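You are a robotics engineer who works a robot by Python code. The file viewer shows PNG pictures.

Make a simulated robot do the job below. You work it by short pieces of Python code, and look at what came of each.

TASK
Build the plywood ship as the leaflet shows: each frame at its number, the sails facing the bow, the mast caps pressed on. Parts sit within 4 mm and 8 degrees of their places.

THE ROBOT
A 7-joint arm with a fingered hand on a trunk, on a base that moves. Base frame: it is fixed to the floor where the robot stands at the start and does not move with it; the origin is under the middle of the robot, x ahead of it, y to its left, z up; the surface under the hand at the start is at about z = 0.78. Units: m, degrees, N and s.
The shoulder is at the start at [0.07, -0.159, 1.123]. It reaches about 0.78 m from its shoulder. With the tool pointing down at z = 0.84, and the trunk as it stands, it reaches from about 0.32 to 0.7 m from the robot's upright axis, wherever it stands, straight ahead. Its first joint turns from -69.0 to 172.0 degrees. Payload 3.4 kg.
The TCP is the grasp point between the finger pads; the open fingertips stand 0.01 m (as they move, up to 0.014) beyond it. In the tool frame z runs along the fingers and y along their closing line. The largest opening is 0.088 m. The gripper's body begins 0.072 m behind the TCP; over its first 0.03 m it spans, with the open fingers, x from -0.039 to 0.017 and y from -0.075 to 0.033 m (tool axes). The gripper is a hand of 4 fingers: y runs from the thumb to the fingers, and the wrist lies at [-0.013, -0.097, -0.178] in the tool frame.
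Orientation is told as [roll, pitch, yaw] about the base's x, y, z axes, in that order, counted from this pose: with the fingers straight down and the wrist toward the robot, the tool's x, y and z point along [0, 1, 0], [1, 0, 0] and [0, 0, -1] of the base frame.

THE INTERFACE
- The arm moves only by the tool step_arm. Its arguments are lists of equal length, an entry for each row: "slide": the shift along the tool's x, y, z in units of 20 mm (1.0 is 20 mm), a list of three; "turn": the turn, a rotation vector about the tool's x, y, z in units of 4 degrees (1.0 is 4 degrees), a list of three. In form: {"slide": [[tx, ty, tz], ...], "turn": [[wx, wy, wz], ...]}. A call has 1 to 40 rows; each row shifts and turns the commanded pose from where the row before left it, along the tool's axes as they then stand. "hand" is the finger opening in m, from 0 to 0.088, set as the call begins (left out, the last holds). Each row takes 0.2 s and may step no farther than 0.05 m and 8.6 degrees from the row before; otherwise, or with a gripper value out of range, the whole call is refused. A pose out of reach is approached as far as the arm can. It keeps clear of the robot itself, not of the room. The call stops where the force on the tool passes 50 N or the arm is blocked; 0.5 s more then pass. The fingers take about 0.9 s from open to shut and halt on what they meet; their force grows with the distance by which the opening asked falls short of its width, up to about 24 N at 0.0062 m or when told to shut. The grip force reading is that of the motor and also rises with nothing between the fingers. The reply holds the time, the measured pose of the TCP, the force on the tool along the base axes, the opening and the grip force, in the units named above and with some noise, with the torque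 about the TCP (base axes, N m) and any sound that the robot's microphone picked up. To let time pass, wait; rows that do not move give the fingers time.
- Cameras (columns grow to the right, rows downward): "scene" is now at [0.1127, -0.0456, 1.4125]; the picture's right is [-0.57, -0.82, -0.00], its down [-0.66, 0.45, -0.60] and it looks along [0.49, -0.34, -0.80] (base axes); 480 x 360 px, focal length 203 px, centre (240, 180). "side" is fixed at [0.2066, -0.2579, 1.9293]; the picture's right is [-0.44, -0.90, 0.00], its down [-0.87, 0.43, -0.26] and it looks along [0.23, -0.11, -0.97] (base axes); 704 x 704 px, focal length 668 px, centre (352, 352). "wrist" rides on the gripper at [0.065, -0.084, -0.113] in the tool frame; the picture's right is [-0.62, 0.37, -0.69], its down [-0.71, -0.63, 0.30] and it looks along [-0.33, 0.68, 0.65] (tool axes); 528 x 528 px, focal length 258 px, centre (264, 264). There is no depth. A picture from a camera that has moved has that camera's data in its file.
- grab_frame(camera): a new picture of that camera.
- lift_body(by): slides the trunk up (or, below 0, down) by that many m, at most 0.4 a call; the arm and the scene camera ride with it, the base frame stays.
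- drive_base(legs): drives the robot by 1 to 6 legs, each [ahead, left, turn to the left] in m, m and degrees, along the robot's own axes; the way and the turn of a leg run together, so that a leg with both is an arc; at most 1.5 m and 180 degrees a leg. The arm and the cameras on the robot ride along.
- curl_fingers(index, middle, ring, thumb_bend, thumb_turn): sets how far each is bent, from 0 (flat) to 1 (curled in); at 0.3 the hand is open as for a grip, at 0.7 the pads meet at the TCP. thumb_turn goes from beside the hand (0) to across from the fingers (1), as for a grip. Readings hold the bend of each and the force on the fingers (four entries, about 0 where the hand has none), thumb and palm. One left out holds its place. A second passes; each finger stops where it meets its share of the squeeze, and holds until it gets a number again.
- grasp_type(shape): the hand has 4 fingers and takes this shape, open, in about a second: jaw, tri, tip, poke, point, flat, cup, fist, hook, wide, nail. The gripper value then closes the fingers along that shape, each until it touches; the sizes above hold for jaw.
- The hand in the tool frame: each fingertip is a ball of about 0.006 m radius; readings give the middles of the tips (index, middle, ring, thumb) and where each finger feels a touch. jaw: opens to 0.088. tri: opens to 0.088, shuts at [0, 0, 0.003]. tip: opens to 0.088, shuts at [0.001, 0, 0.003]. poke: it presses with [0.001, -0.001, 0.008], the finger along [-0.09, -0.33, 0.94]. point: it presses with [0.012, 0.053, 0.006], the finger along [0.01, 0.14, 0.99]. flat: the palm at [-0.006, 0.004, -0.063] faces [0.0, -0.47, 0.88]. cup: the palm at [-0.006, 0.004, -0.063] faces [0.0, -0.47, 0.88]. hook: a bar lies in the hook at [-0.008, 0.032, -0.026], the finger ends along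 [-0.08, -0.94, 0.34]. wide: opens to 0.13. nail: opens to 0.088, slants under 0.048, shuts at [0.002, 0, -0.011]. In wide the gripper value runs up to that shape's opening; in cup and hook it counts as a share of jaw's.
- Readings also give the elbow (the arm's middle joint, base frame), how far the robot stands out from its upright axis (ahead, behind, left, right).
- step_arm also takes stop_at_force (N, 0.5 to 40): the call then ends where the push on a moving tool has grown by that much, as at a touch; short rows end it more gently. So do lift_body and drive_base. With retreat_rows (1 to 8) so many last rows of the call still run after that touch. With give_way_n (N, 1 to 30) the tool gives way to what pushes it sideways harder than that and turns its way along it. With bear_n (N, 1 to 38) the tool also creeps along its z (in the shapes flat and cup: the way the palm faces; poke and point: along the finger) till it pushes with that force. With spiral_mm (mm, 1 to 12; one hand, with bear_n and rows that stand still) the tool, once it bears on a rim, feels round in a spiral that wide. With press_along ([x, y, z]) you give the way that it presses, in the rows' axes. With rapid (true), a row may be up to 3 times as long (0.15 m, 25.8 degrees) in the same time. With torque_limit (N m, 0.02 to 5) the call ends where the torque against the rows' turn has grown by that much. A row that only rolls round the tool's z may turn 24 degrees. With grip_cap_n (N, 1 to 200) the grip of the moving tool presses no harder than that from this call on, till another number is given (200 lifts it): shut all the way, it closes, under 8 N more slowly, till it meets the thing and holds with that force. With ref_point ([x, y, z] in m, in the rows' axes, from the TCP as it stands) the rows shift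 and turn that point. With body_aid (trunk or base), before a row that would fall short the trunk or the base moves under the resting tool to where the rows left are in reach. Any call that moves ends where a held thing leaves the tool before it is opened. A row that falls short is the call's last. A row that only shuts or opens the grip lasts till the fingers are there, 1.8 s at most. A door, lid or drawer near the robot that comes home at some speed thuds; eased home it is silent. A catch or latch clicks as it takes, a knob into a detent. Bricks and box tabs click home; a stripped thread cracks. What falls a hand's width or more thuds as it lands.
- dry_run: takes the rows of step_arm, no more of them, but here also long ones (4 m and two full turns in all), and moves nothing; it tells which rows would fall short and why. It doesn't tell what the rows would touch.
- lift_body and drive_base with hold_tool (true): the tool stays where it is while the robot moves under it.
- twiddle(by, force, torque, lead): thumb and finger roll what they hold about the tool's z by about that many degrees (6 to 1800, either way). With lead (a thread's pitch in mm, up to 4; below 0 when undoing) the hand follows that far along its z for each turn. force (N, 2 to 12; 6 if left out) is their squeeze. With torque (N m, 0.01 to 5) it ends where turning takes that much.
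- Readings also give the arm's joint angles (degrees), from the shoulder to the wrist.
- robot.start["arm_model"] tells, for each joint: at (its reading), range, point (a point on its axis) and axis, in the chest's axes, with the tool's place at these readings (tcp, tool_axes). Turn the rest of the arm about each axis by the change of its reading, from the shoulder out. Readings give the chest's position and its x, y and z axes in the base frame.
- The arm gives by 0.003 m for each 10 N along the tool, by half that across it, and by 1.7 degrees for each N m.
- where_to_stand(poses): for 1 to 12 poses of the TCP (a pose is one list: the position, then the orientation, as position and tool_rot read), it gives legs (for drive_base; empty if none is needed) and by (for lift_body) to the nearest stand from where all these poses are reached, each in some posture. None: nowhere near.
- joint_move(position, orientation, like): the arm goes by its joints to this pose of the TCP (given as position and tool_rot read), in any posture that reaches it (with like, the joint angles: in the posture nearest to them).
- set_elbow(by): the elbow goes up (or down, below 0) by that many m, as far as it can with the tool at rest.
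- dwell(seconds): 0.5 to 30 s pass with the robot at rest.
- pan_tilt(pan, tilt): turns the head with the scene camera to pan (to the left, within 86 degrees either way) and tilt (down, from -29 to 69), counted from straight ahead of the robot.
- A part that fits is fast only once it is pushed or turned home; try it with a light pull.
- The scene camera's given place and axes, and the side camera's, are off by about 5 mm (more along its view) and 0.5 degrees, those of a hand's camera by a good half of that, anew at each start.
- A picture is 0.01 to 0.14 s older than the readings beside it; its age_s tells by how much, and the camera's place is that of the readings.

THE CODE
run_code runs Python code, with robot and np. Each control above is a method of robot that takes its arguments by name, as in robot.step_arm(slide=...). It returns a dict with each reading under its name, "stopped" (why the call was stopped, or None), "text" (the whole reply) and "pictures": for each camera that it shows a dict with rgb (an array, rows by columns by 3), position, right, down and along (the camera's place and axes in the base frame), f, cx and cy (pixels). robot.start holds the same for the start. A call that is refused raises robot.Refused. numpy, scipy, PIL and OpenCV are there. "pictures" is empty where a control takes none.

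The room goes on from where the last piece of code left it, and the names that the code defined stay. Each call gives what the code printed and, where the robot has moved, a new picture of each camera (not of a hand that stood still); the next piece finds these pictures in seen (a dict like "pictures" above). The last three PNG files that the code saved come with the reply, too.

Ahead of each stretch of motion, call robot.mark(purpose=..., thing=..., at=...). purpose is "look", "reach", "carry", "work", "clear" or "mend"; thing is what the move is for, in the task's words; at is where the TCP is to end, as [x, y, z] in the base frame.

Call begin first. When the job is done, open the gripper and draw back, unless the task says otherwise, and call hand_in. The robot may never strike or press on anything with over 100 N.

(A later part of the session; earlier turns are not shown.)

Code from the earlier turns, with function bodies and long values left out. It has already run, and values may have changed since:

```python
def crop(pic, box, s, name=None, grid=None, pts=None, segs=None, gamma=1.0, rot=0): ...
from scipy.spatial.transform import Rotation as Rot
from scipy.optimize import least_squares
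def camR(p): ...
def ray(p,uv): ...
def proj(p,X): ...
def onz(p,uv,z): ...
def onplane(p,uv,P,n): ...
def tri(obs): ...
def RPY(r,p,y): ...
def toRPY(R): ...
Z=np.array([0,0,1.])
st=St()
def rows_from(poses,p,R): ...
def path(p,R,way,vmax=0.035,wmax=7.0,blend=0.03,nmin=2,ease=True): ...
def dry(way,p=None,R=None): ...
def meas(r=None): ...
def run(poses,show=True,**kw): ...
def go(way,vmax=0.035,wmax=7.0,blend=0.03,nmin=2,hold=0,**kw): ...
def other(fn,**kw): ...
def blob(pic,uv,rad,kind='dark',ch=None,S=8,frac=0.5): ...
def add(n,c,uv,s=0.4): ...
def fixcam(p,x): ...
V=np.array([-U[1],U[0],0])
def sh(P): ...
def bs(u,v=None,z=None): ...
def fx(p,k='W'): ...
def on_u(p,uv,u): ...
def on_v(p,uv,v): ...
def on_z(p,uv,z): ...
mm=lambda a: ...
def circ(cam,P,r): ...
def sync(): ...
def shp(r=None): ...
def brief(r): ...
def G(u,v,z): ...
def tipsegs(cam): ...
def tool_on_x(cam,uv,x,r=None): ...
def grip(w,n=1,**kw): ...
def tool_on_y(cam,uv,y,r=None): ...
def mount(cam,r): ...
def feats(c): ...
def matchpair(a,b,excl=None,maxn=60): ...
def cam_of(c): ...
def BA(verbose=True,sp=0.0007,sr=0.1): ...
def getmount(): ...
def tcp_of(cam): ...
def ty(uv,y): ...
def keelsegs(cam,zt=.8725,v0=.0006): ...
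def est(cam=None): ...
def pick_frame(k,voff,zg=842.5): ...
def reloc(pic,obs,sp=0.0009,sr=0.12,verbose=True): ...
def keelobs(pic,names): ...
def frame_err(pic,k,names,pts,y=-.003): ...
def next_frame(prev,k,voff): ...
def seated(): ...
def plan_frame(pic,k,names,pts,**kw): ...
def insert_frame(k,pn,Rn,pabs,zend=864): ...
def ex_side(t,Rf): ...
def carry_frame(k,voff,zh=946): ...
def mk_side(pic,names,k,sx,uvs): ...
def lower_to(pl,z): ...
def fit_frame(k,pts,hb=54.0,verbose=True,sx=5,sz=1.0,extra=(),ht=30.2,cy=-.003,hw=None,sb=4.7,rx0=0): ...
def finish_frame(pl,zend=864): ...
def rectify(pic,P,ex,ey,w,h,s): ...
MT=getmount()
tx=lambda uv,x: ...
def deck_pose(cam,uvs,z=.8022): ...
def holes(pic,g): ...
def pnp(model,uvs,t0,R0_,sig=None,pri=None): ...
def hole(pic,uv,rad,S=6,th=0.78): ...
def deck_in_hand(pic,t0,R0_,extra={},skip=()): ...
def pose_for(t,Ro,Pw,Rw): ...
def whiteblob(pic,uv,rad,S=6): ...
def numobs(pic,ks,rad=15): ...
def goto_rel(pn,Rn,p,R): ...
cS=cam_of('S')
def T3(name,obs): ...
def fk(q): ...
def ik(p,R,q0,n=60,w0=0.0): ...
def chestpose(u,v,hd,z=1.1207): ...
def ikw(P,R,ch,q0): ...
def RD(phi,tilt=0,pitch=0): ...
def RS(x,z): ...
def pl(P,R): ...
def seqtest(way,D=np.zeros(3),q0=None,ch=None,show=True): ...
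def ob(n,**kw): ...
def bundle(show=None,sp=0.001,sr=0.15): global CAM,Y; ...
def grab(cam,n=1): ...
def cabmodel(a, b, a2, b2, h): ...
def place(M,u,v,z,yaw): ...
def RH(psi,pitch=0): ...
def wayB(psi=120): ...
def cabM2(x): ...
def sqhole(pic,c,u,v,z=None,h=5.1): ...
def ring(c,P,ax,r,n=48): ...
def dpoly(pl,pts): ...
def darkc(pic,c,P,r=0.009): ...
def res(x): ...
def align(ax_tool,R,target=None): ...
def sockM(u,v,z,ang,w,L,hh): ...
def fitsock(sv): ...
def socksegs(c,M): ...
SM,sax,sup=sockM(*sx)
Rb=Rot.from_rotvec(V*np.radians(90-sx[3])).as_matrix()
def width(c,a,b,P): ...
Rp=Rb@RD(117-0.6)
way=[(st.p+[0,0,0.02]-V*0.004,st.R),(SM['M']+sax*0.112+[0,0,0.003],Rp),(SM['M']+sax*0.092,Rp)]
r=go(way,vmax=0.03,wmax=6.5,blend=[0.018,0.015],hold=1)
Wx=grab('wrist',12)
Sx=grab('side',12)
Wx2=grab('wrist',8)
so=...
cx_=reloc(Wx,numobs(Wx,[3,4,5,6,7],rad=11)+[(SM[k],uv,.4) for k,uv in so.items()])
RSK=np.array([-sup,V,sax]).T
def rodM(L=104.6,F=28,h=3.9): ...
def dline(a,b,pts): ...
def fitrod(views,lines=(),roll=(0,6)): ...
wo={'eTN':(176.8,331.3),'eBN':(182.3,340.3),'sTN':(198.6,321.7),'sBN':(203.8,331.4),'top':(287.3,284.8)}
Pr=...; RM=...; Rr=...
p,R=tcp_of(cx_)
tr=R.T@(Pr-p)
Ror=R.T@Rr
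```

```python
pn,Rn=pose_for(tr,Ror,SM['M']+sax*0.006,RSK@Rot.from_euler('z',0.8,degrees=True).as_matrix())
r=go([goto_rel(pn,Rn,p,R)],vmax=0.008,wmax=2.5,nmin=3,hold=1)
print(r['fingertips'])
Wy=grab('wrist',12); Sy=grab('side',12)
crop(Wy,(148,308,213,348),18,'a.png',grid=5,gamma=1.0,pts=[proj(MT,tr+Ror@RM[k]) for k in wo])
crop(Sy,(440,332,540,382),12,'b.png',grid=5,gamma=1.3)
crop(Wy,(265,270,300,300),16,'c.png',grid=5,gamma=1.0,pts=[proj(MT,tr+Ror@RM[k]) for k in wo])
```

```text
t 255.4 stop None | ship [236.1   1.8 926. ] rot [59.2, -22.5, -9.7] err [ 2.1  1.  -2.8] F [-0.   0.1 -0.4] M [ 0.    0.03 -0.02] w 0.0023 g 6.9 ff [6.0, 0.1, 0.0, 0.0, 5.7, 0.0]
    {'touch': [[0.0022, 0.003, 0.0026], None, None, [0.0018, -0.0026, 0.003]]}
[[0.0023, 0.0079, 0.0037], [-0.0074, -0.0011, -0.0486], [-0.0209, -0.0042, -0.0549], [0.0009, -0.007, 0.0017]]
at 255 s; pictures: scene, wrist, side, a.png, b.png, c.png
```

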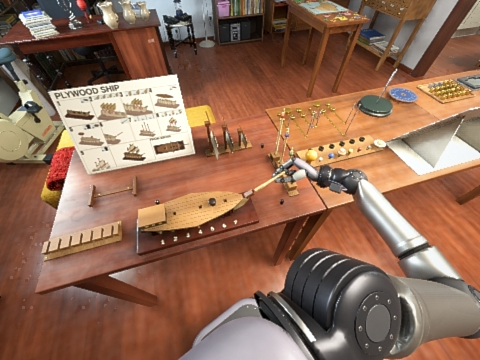

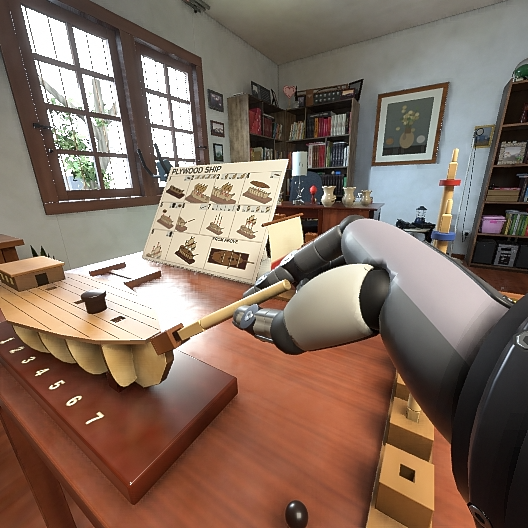

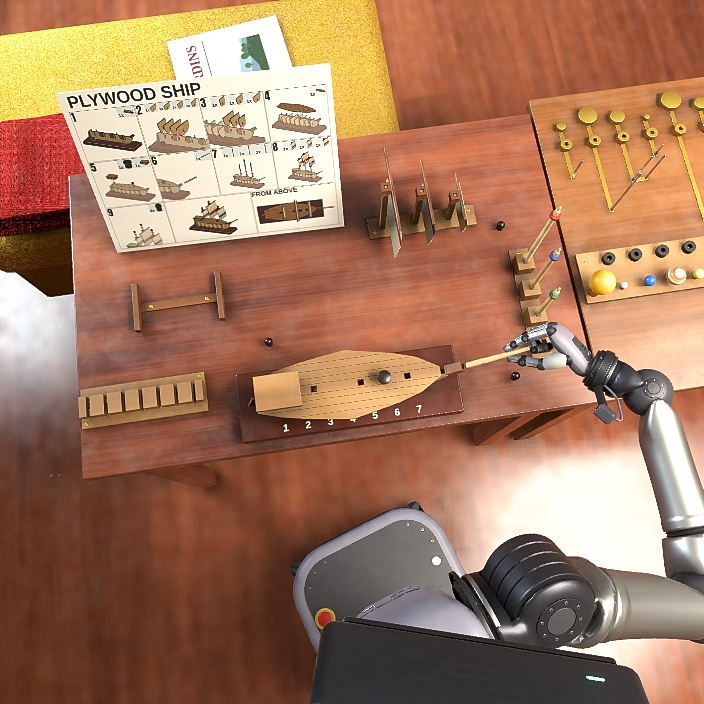

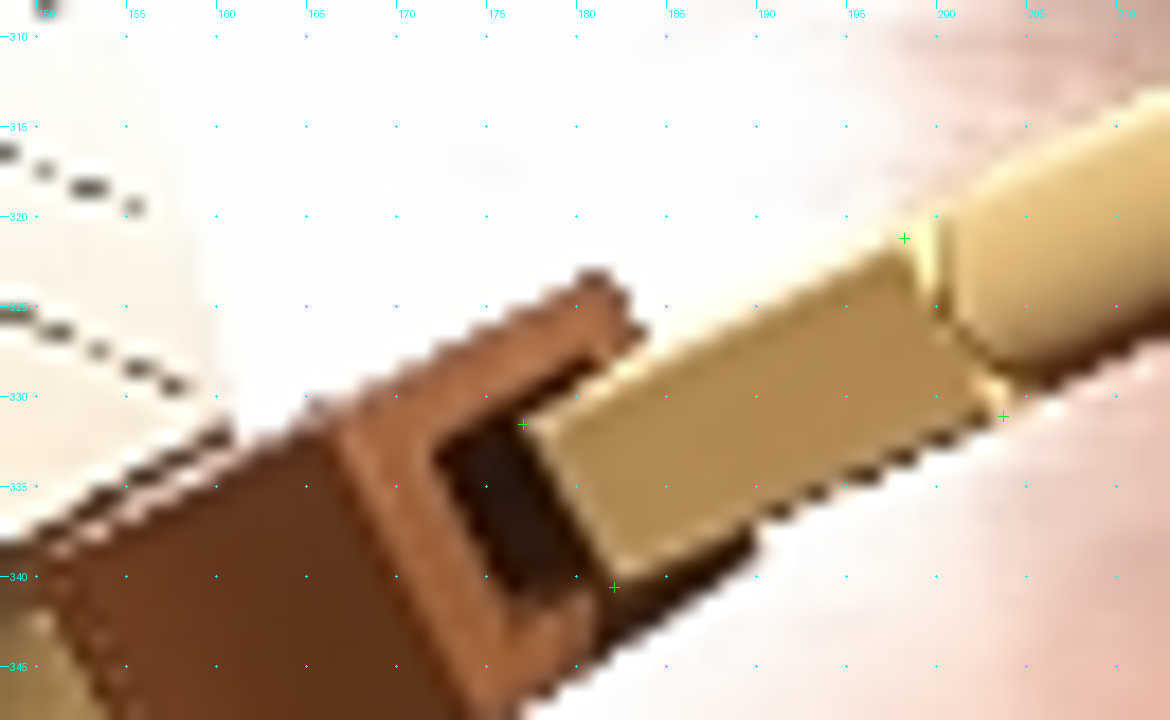

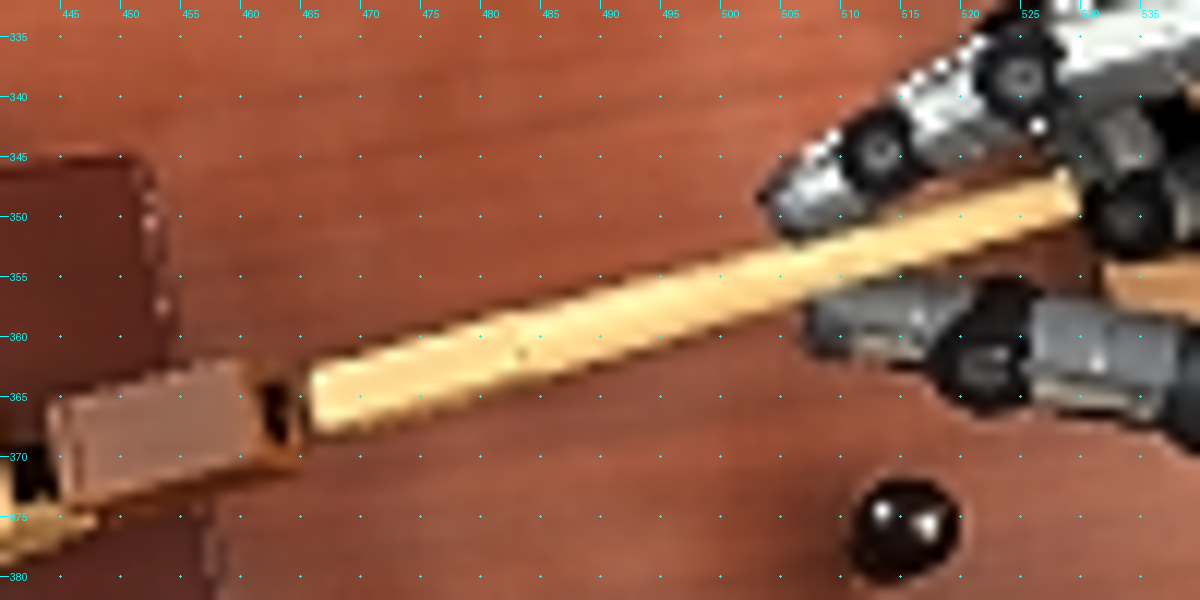

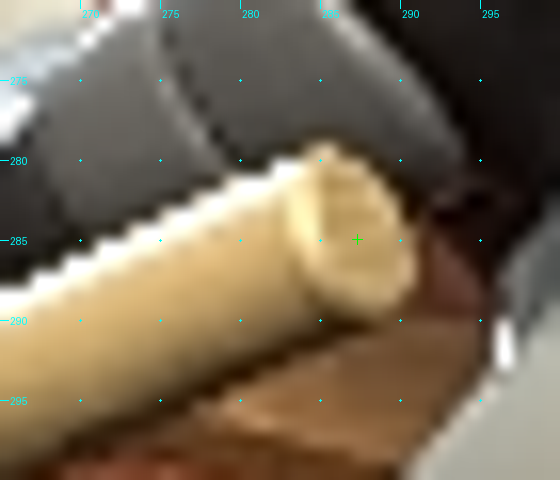

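```python
so={'fTN':(166.2,331.9),'fTF':(181.5,322.5),'fBN':(175.0,348.3),'hTN':(171.7,333.3),'hTF':(180.4,327.6),'hBN':(176.7,342.5)}
cy_=reloc(Wy,numobs(Wy,[3,4,5,6,7],rad=11)+[(SM[k],uv,.3) for k,uv in so.items()])
wo={'eTN':(176.9,331.5),'eBN':(182.2,340.5),'sTN':(198.4,321.7),'sBN':(203.6,331.3),'top':(287.1,284.2)}
Pr,Rr,RM=fitrod([(cy_,wo,.4),(cS,{'eTF':(465.5,362.8),'eTN':(466.2,367.9),'top':(529.2,348.2)},.4)],[(cS,[(490,359.1),(500,356.5),(520,350.8)],.3)])
p,R=tcp_of(cy_); tr=R.T@(Pr-p); Ror=R.T@Rr; print('in tool',mm(tr),Ror[:,2].round(3))
Pf=lambda s:[proj(cS,SM['M']+sax*s+RSK@RM[k]).round(1) for k in('eTF','eTN','eBN')]
print(Pf(0.006))
```

```text
reloc shift [-1.5 -0.5  2.3] [ 0.06 -0.02 -0.04] res [[0.2, -0.0], [0.1, 0.1], [0.1, 0.3], [-0.0, -0.2], [0.1, 0.2], [-0.4, -0.7], [0.1, -0.3], [0.2, 0.6], [-0.1, -0.3], [-0.2, 0.2], [0.0, 0.1]]
foot (down,v,out) [ 0.57 -0.06  7.15] rot [-0.37 -0.43  1.69] [104.3  28.6   3.8] sd [0.24 0.27 0.39 0.27 0.19 2.14] max 0.9
in tool [-0.  -7.5 71.9] [ 0.048  0.109 -0.993]
[array([464.6, 363. ]), array([465.5, 367.6]), array([467.4, 368.2])]
at 255 s; pictures: none, as the robot has not moved
```

```python
robot.mark(purpose='work',thing='bowsprit',at=(SM['M']+sax*0.046).tolist())
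pn,Rn=pose_for(tr,Ror,SM['M']+sax*0.004,RSK@Rot.from_euler('z',1.3,degrees=True).as_matrix())
a,A=goto_rel(pn,Rn,p,R)
r=go([(a,A),(a-sax*0.012,A)],vmax=0.002,wmax=0.5,blend=0.0005,stop_at_force=1.5)
Wz=grab('wrist',10); Sz=grab('side',10)
crop(Wz,(148,295,218,348),16,'a.png',grid=5,gamma=1.0,pts=[proj(MT,tr+Ror@RM[k]) for k in wo])
crop(Sz,(440,332,540,382),12,'b.png',grid=5,gamma=1.3)
```

```text
t 258.3 stop None | ship [221.2   2.3 918.9] rot [60.0, -22.4, -10.5] err [-0.1  1.9 -1.6] F [ 1.4 -1.  -0.7] M [ 0.01  0.03 -0.02] w 0.0021 g 7.4 ff [0.0, 0.0, 0.0, 0.0, 0.0, 0.1]
at 258 s; pictures: scene, wrist, side, a.png, b.png
```

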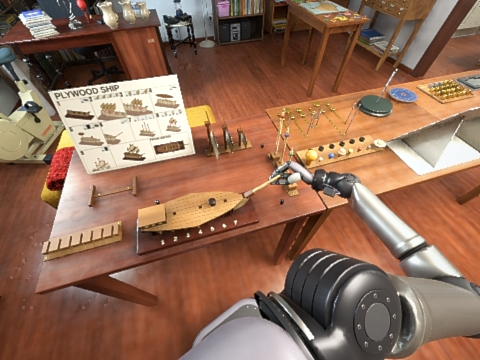

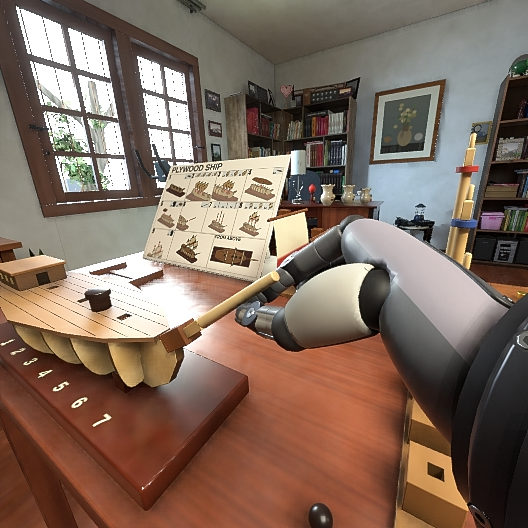

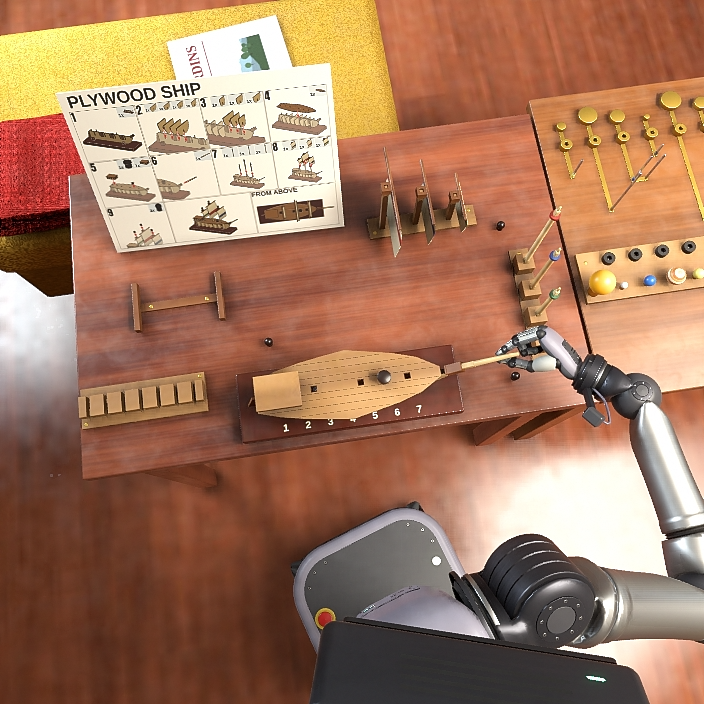

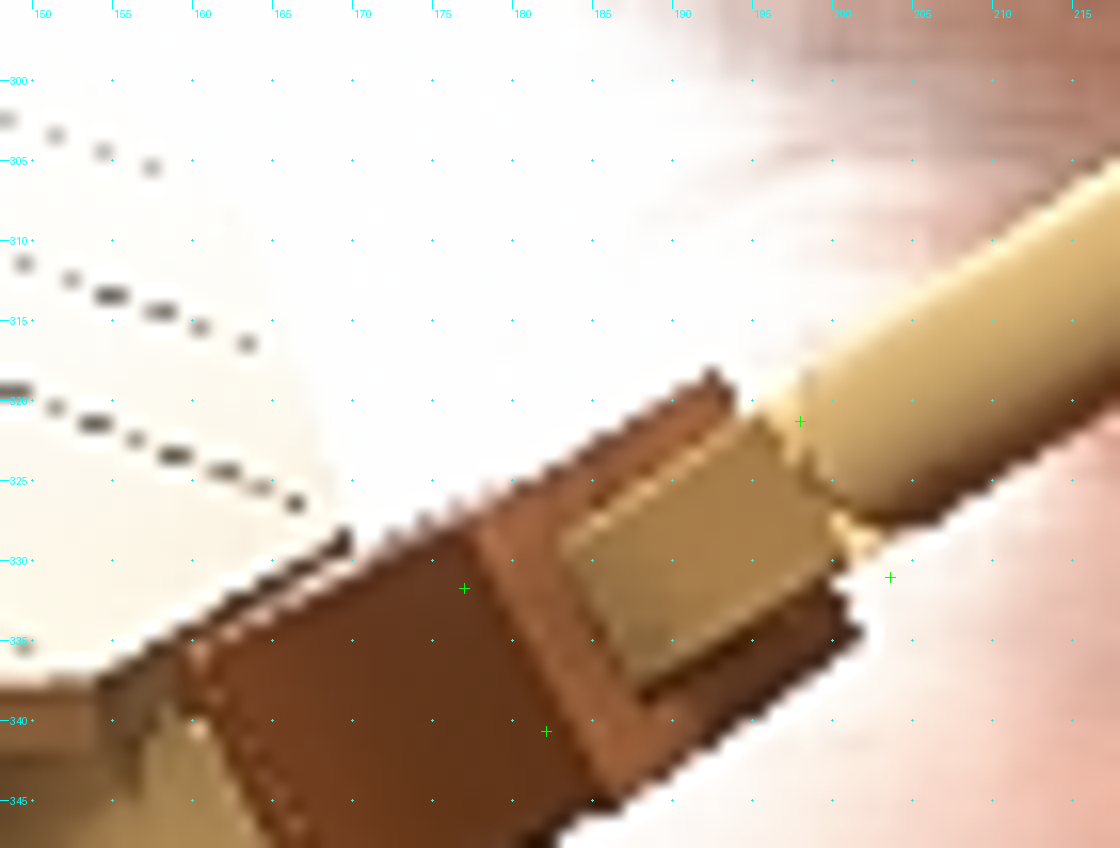

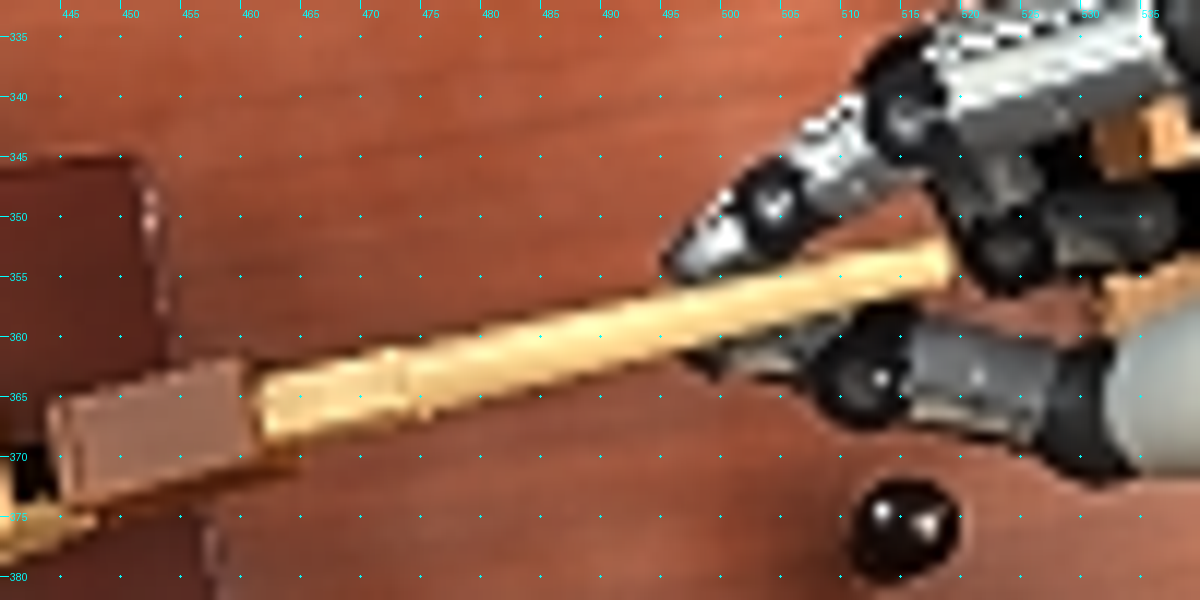

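```python
r=st.last; print(r['text'])
crop(Wz,(170,255,310,355),8,'a.png',grid=10,gamma=1.0,pts=[proj(MT,tr+Ror@RM[k]) for k in wo])
crop(grab('scene',8),(235,150,335,215),11,'b.png',grid=10)
```

```text
t: 258.3
position: [0.3375, -0.5817, 0.9189]
tool_rot: [60.0, -22.4, -10.5]
contact_force: [-1.4, -1.0, -0.7]
moment: [0.02, -0.02, -0.02]
gripper_width: 0.0021
grasp_force: 7.4
shape: tip
bend: [0.71, 1.0, 1.0, 0.72, 1.0]
finger forces: [0.0, 0.0, 0.0, 0.0, 0.0, 0.1]
fingertips: [[0.0025, 0.003, 0.0016], [-0.0074, -0.0011, -0.0486], [-0.0209, -0.0042, -0.0549], [-0.0002, -0.0043, 0.0022]]
joint angles: [125.9, 135.4, 46.1, 111.2, -35.2, -46.4, -36.0]
elbow: [-0.0858, -0.6276, 0.9978]
joints allow a turn about the tool's z of: [200.0, -100.0]
trunk travel left (down, up): [-0.744, 0.096]
robot x, y, heading: [-0.0198, -0.2525, 0.2]
stands out: [0.376, 0.253, 0.251, 0.513]
chest position: [-0.0194, -0.2591, 1.1207]
chest axes: [[1.0, 0.0014, 0.0005], [-0.0014, 1.0, 0.0019], [-0.0005, -0.0019, 1.0]]
head pan, tilt: [-34.5, 53.1]
at 258 s; pictures: a.png, b.png
```

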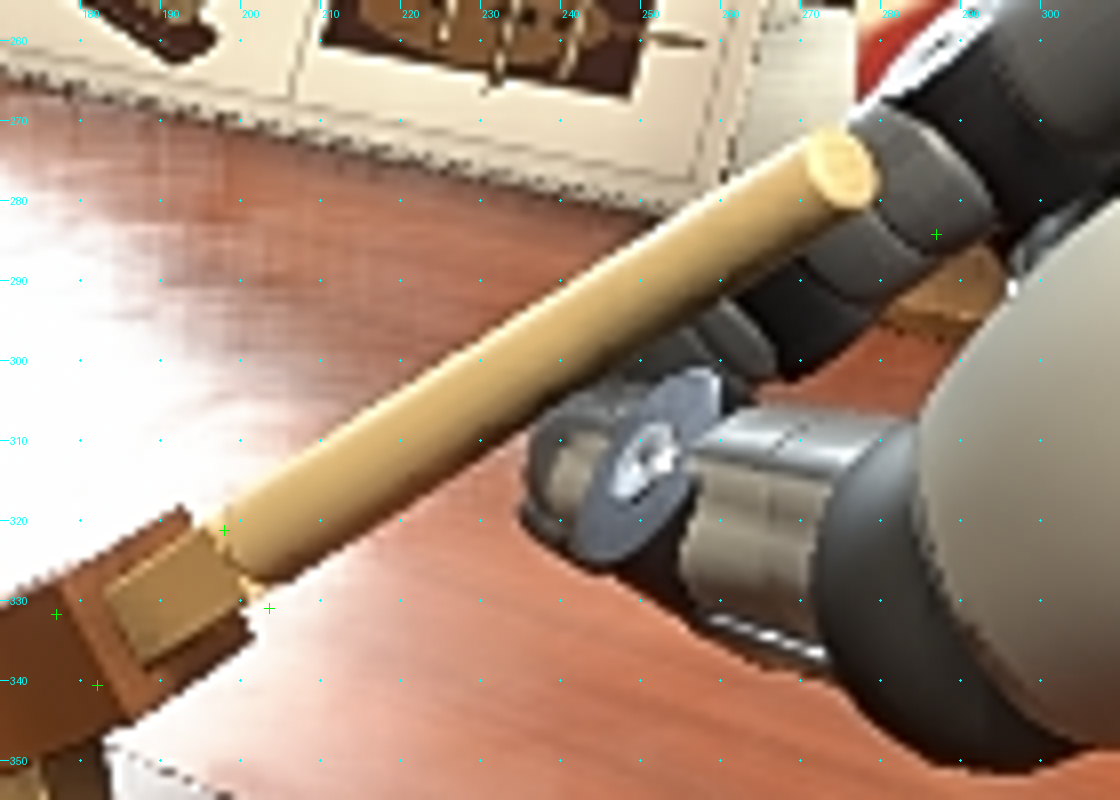

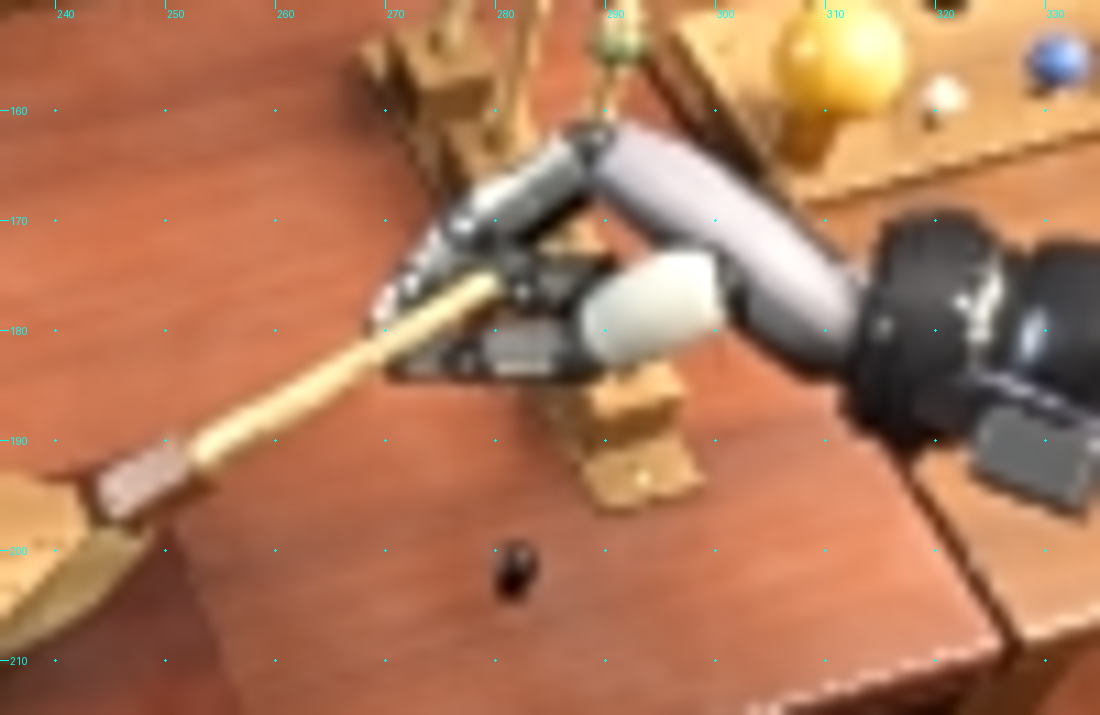

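```python
so={'fTN':(177.3,327.8),'fTF':(192.8,317.8),'fBN':(186.0,345.3),'fBF':(202,334.6)}
cz_=reloc(Wz,numobs(Wz,[3,4,5,6,7],rad=11)+[(SM[k],uv,.3) for k,uv in so.items()])
wo={'sTN':(195.4,320.6),'sBN':(201.0,330.5),'top':(275.2,276.1)}
Pr,Rr,RM=fitrod([(cz_,wo,.4),(cS,{'top':(518.6,353.9)},.4)],[(cS,[(480,362.5),(490,360.2),(505,356.9)],.3),(cz_,[(210,317.8),(230,304.9),(250,292)],.5)])
p,R=tcp_of(cz_); tr=R.T@(Pr-p); Ror=R.T@Rr; print('in tool',mm(tr),Ror[:,2].round(3),'at z=3',mm(tr+Ror[:,2]*(0.003-tr[2])/Ror[2,2]),'top',mm(tr+Ror@RM['top']))
t0=R.T@(SM['M']-p); a0=R.T@sax; print('socket axis at z=3',mm(t0+a0*(0.003-t0[2])/a0[2]),'down in tool',(R.T@-Z).round(2),'sup in tool',(R.T@sup).round(2))
```

```text
reloc shift [-2.8 -0.7  1.5] [ 0.1   0.04 -0.06] res [[0.3, -0.2], [0.1, 0.2], [0.1, 0.2], [0.1, -0.2], [0.2, 0.2], [-0.7, -0.8], [-0.5, -0.1], [0.8, 0.2], [-0.0, 0.4]]
foot (down,v,out) [ 0.58  0.7  -8.77] rot [ 3.17 -4.03 -0.87] [104.6  28.2   3.9] sd [0.31 0.69 0.94 0.55 0.2  2.55] max 0.4
in tool [-1.  -7.3 71.8] [ 0.139  0.085 -0.987] at z=3 [ 8.7 -1.4  3. ] top [ 13.5   1.6 -31.3]
socket axis at z=3 [ 3.5 -0.2  3. ] down in tool [-0.8  -0.38  0.46] sup in tool [0.92 0.38 0.09]
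at 258 s; pictures: none, as the robot has not moved
```

```python
robot.mark(purpose='mend',thing='bowsprit',at=(SM['M']+sax*0.046).tolist())
a=st.p+st.R@np.array([-0.0048,0.0012,0])
r=go([(a,st.R),(a-sax*0.018,st.R)],vmax=0.003,blend=0.001,stop_at_force=2.0)
WA=grab('wrist',10); SA=grab('side',10)
crop(WA,(170,255,310,355),8,'a.png',grid=10,gamma=1.0)
crop(SA,(440,332,540,382),12,'b.png',grid=5,gamma=1.3)
```

```text
t 259.7 stop stopped in row 5: the held thing left the tool; the commanded pose is now the measured one | ship [223.5   3.9 915.9] rot [60.0, -22.4, -10.5] err [0. 0. 0.] F [ 0.1  1.2 -0.4] M [0.   0.   0.05] w 0.0 g 10.8 ff [0.0, 0.1, 0.0, 0.1, 0.1, 0.0]
    {'stopped in row 5': 'the held thing left the tool; the commanded pose is now the measured one'}
at 260 s; pictures: scene, wrist, side, a.png, b.png
```

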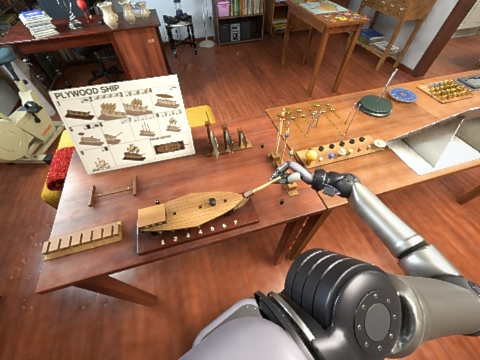

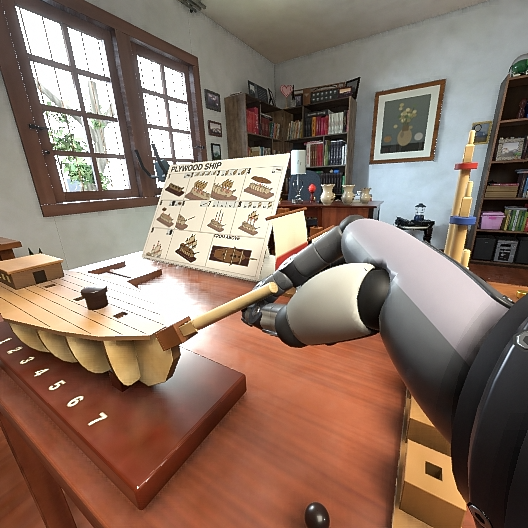

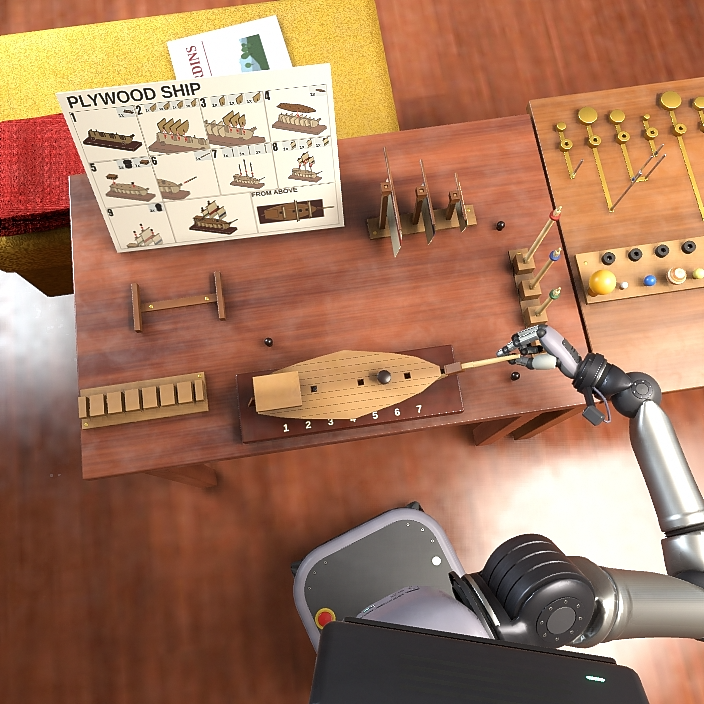

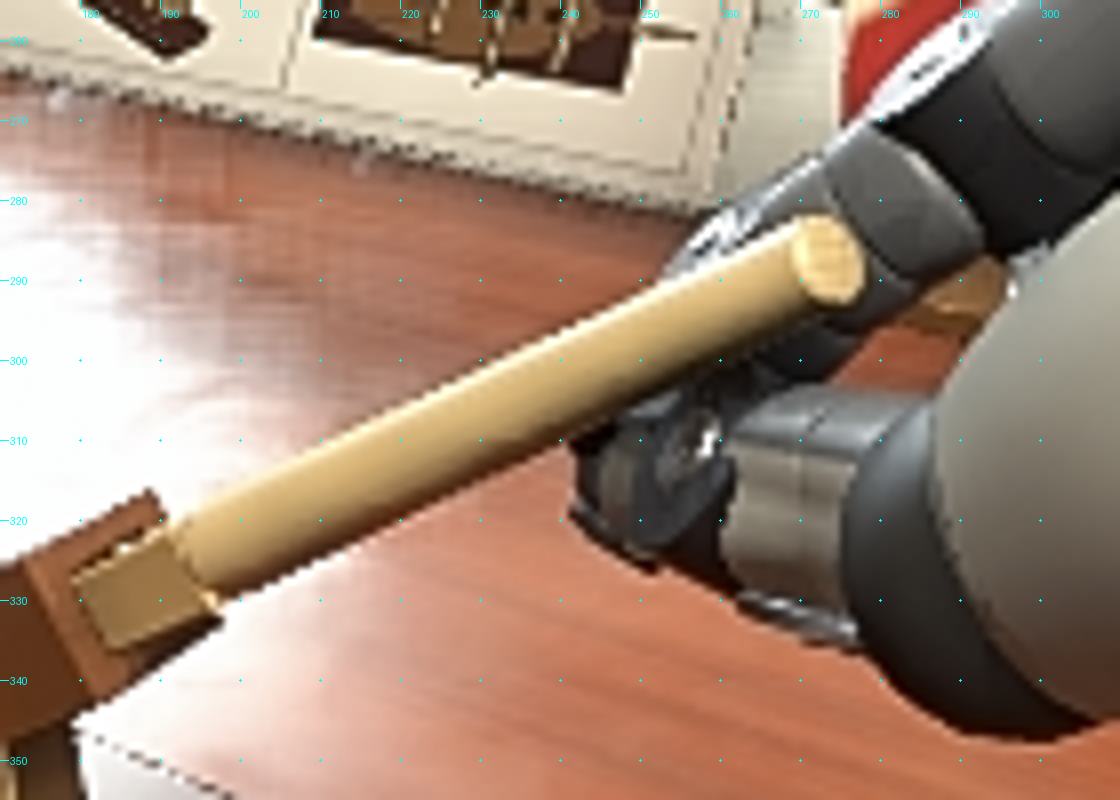

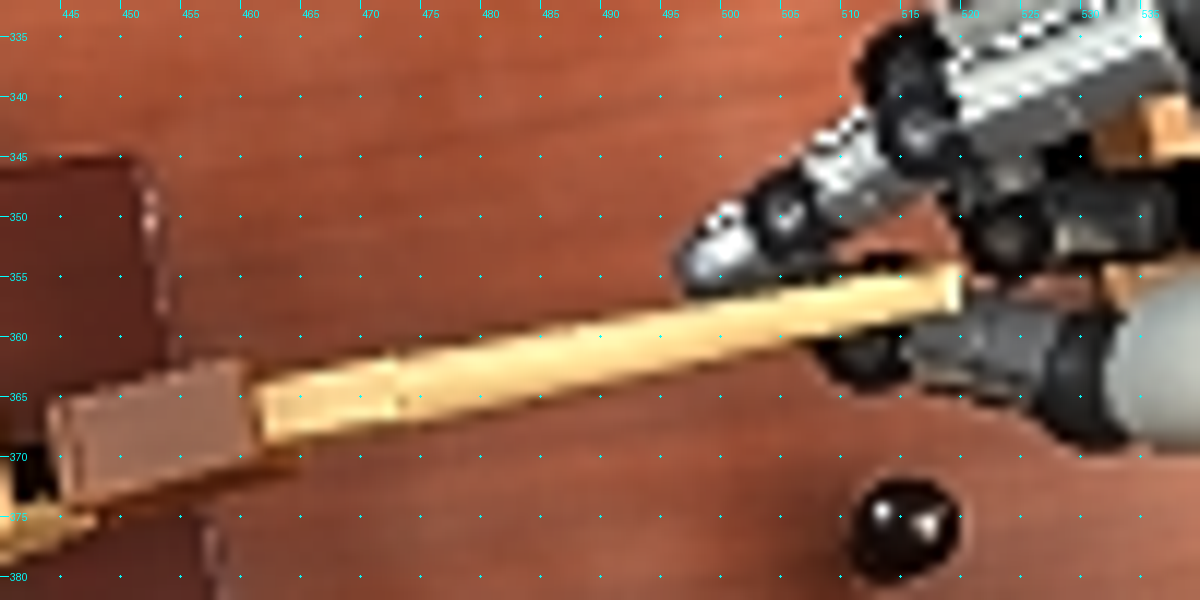

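```python
print(st.last['fingertips'],st.last['bend'])
so={'fTN':(173.3,325.7),'fTF':(189,316),'fBN':(182.2,343.0),'fBF':(198,332.6)}
cA=reloc(WA,numobs(WA,[3,4,5,6,7],rad=11)+[(SM[k],uv,.3) for k,uv in so.items()])
wo={'sTN':(190.7,321.5),'sBN':(195.7,331.7),'top':(273.5,287.5)}
Pr,Rr,RM=fitrod([(cA,wo,.4),(cS,{'top':(519.4,355.9)},.4)],[(cS,[(480,363.1),(490,361.3),(505,358.6)],.3),(cA,[(210,317.5),(230,308),(250,298.5)],.5)])
p,R=tcp_of(cA); tr=R.T@(Pr-p); Ror=R.T@Rr; print('in tool',mm(tr),Ror[:,2].round(3),'at z=3',mm(tr+Ror[:,2]*(0.003-tr[2])/Ror[2,2]),'top',mm(tr+Ror@RM['top']))
t0=R.T@(SM['M']-p); a0=R.T@sax; print('socket axis at z=3',mm(t0+a0*(0.003-t0[2])/a0[2]),a0.round(3))
```

```text
[[0.0018, 0.0006, 0.0022], [-0.0074, -0.0019, -0.0482], [-0.0206, -0.005, -0.0538], [-0.0027, -0.0024, 0.0007]] [0.71, 1.0, 1.0, 0.7, 1.0]
reloc shift [-1.7 -0.8  1.6] [ 0.08  0.04 -0.04] res [[0.3, -0.2], [0.2, 0.2], [0.1, 0.2], [-0.1, -0.2], [0.1, 0.2], [-0.8, -0.9], [-0.4, -0.4], [0.5, 0.4], [0.2, 0.4]]
foot (down,v,out) [  0.34   1.07 -10.59] rot [ 4.31  0.08 -1.08] [104.7  27.7   3.9] sd [0.33 0.7  0.95 0.54 0.2  2.54] max 0.6
in tool [ 2.3 -7.8 74. ] [ 0.081  0.04  -0.996] at z=3 [ 8.1 -4.9  3. ] top [ 10.8  -3.6 -30.2]
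socket axis at z=3 [ 6.7 -0.8  3. ] [ 0.053  0.109 -0.993]
at 260 s; pictures: none, as the robot has not moved
```

```python
a=st.p+st.R@np.array([0.0035,-0.003,0])
r=run([(st.p,st.R)]*2+path(st.p,st.R,[(a,st.R)],vmax=0.003),hand=0.022)
print(r['fingertips'],r['bend'])
WB=grab('wrist',10); SB=grab('side',10)
crop(WB,(170,255,310,355),8,'a.png',grid=10,gamma=1.0)
crop(SB,(440,332,540,382),12,'b.png',grid=5,gamma=1.3)
```

```text
t 261.9 stop None | ship [221.4  -0.3 916.6] rot [59.9, -22.3, -10.4] err [-0.9 -0.1 -1. ] F [-0.3  0.1  0.2] M [-0.01  0.04  0.  ] w 0.0214 g 0.1 ff [0.0, 0.0, 0.0, 0.1, 0.0, 0.1]
[[0.0005, 0.0156, 0.0036], [-0.0068, -0.0043, -0.0404], [-0.0207, -0.0069, -0.0455], [-0.0001, -0.0184, 0.0015]] [0.6, 0.93, 0.95, 0.59, 1.0]
at 262 s; pictures: scene, wrist, side, a.png, b.png
```

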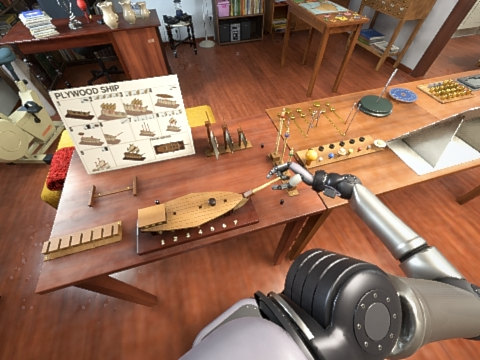

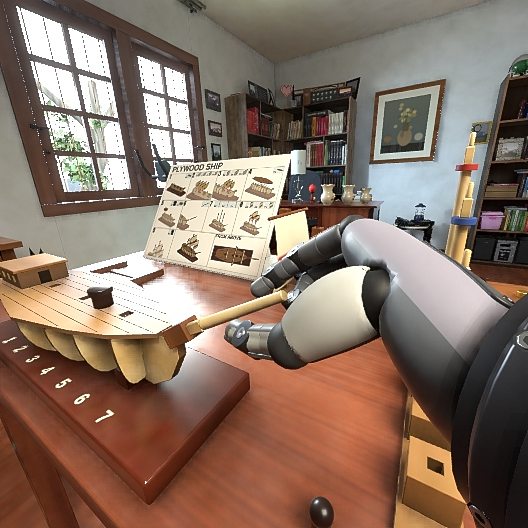

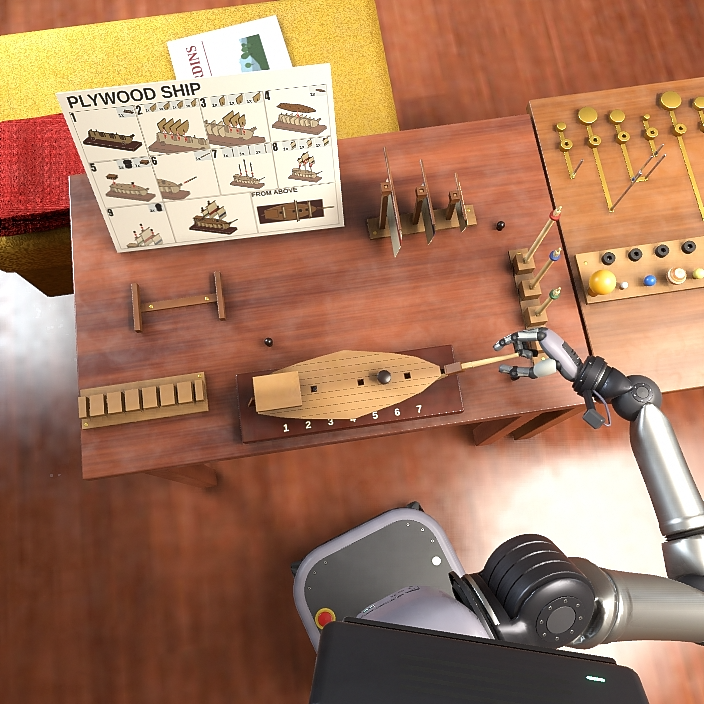

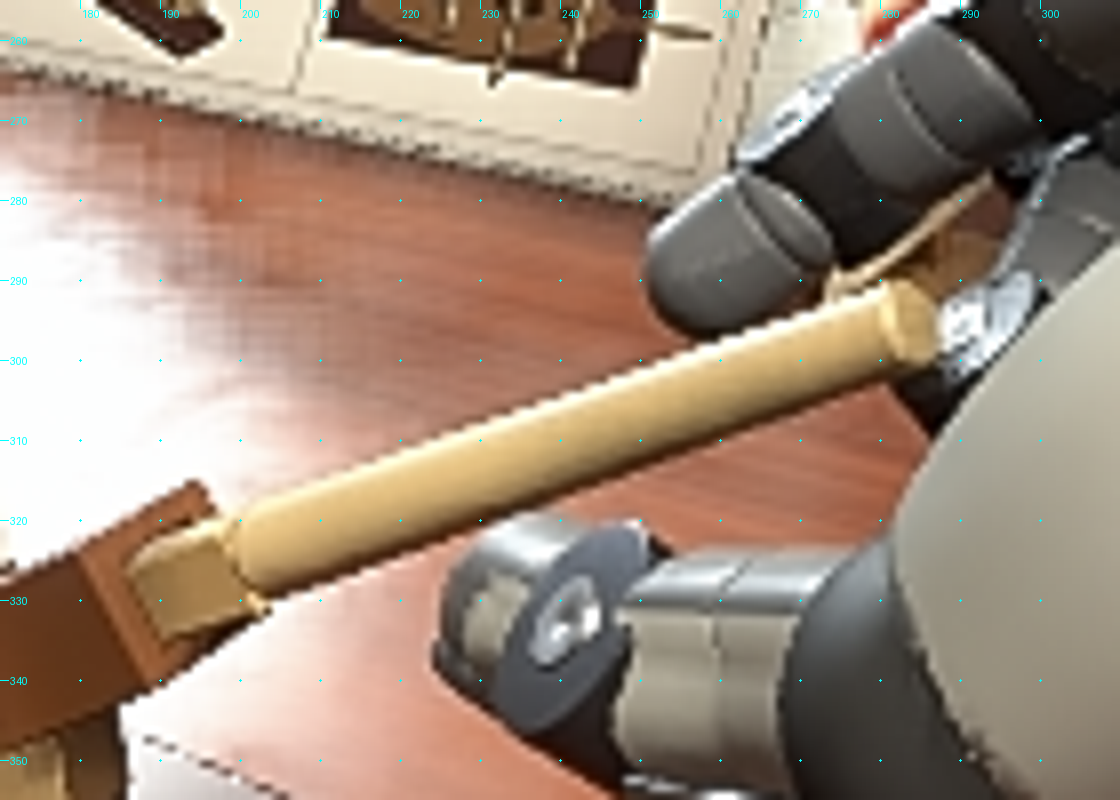

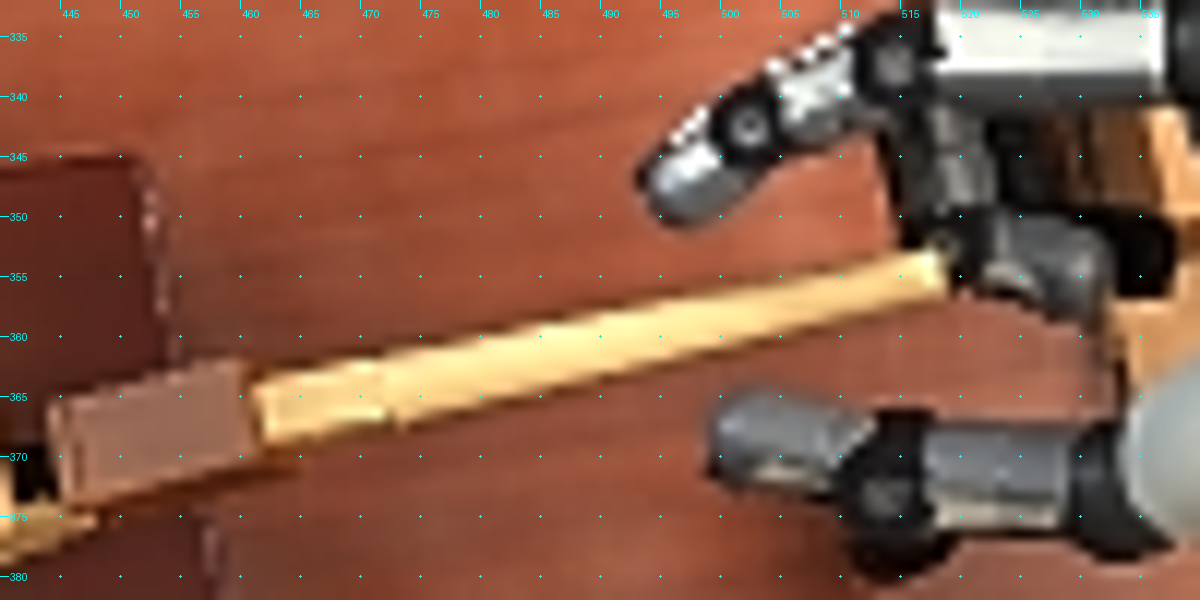

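```python
so={'fTN':(179.2,324.7),'fTF':(194.6,314.6),'fBN':(188.0,342.0)}
cB=reloc(WB,numobs(WB,[3,4,5,6,7],rad=11)+[(SM[k],uv,.3) for k,uv in so.items()])
wo={'sTN':(196.8,322),'sBN':(201.6,332),'top':(283.7,295.0)}
Pr,Rr,RM=fitrod([(cB,wo,.4),(cS,{'top':(518.2,354.5)},.4)],[(cS,[(480,362.6),(490,360.5),(505,357.3)],.3),(cB,[(210,321),(230,314),(250,307)],.5)])
p,R=tcp_of(cB); tr=R.T@(Pr-p); Ror=R.T@Rr; print('in tool',mm(tr),Ror[:,2].round(3),'at z=3',mm(tr+Ror[:,2]*(0.003-tr[2])/Ror[2,2]),'top',mm(tr+Ror@RM['top']))
t0=R.T@(SM['M']-p); a0=R.T@sax; print('socket axis at z=3',mm(t0+a0*(0.003-t0[2])/a0[2]),a0.round(3))
```

```text
reloc shift [-1.7  0.2  3. ] [ 0.04  0.01 -0.1 ] res [[0.5, -0.1], [0.1, 0.3], [0.1, 0.3], [-0.1, -0.0], [-0.0, 0.4], [-0.5, -0.9], [-0.4, 0.2], [0.8, 0.0]]
foot (down,v,out) [ -0.48   0.84 -13.37] rot [2.19 3.2  1.13] [104.5  28.3   3.9] sd [0.36 0.77 0.94 0.59 0.26 2.59] max 1.1
in tool [-0.3 -4.4 76.8] [ 0.015  0.051 -0.999] at z=3 [ 0.8 -0.6  3. ] top [  1.3   1.  -27.5]
socket axis at z=3 [3.5 2.7 3. ] [ 0.052  0.108 -0.993]
at 262 s; pictures: none, as the robot has not moved
```

```python
r=grip(0.0,n=1,grip_cap_n=11)
print(r['fingertips'])
robot.mark(purpose='work',thing='bowsprit',at=(SM['M']+sax*0.046).tolist())
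a=st.p+st.R@np.array([0.0026,0.003,0])
r=go([(a,st.R),(a-sax*0.018,st.R)],vmax=0.003,blend=0.001,stop_at_force=2.5)
print(r['fingertips'])
WC=grab('wrist',10); SC=grab('side',10)
crop(WC,(170,255,310,355),8,'a.png',grid=10,gamma=1.0)
crop(SC,(440,332,540,382),12,'b.png',grid=5,gamma=1.3)
```

```text
t 263.3 stop None | ship [221.   -0.2 916.3] rot [59.9, -22.3, -10.4] err [-1.3  0.  -1.3] F [-0.1  0.8  0.4] M [ 0.04  0.01 -0.03] w 0.0046 g 7.6 ff [9.0, 0.0, 0.0, 0.0, 8.1, 0.0]
    {'mean force': [0.11, 0.07, 0.26], 'touch': [[0.0023, 0.0014, 0.0028], None, None, [0.0014, -0.0063, 0.002]]}
[[0.0021, 0.0042, 0.003], [-0.0071, -0.0039, -0.0426], [-0.0208, -0.0067, -0.0487], [0.0004, -0.0099, 0.0019]]
t 265.7 stop stopped in row 9: the force on the tool changed by as much as was asked; the commanded pose now lies on the row's line, as far along as the tool got | ship [208.9   1.  913.9] rot [60.0, -22.4, -10.5] err [0. 0. 0.] F [ 0.9 -0.   1.1] M [ 0.   -0.01 -0.01] w 0.0047 g 6.3 ff [5.1, 0.0, 0.0, 0.0, 5.1, 0.0]
    {'touch': [[0.0019, 0.0008, 0.0031], None, None, [0.0019, -0.0064, 0.002]], 'stopped in row 9': "the force on the tool changed by as much as was asked; the commanded pose now lies on the row's line, as far along as the tool got"}
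[[0.0021, 0.0042, 0.003], [-0.007, -0.003, -0.0484], [-0.0209, -0.0042, -0.0553], [0.0004, -0.0099, 0.0019]]
at 266 s; pictures: scene, wrist, side, a.png, b.png
```

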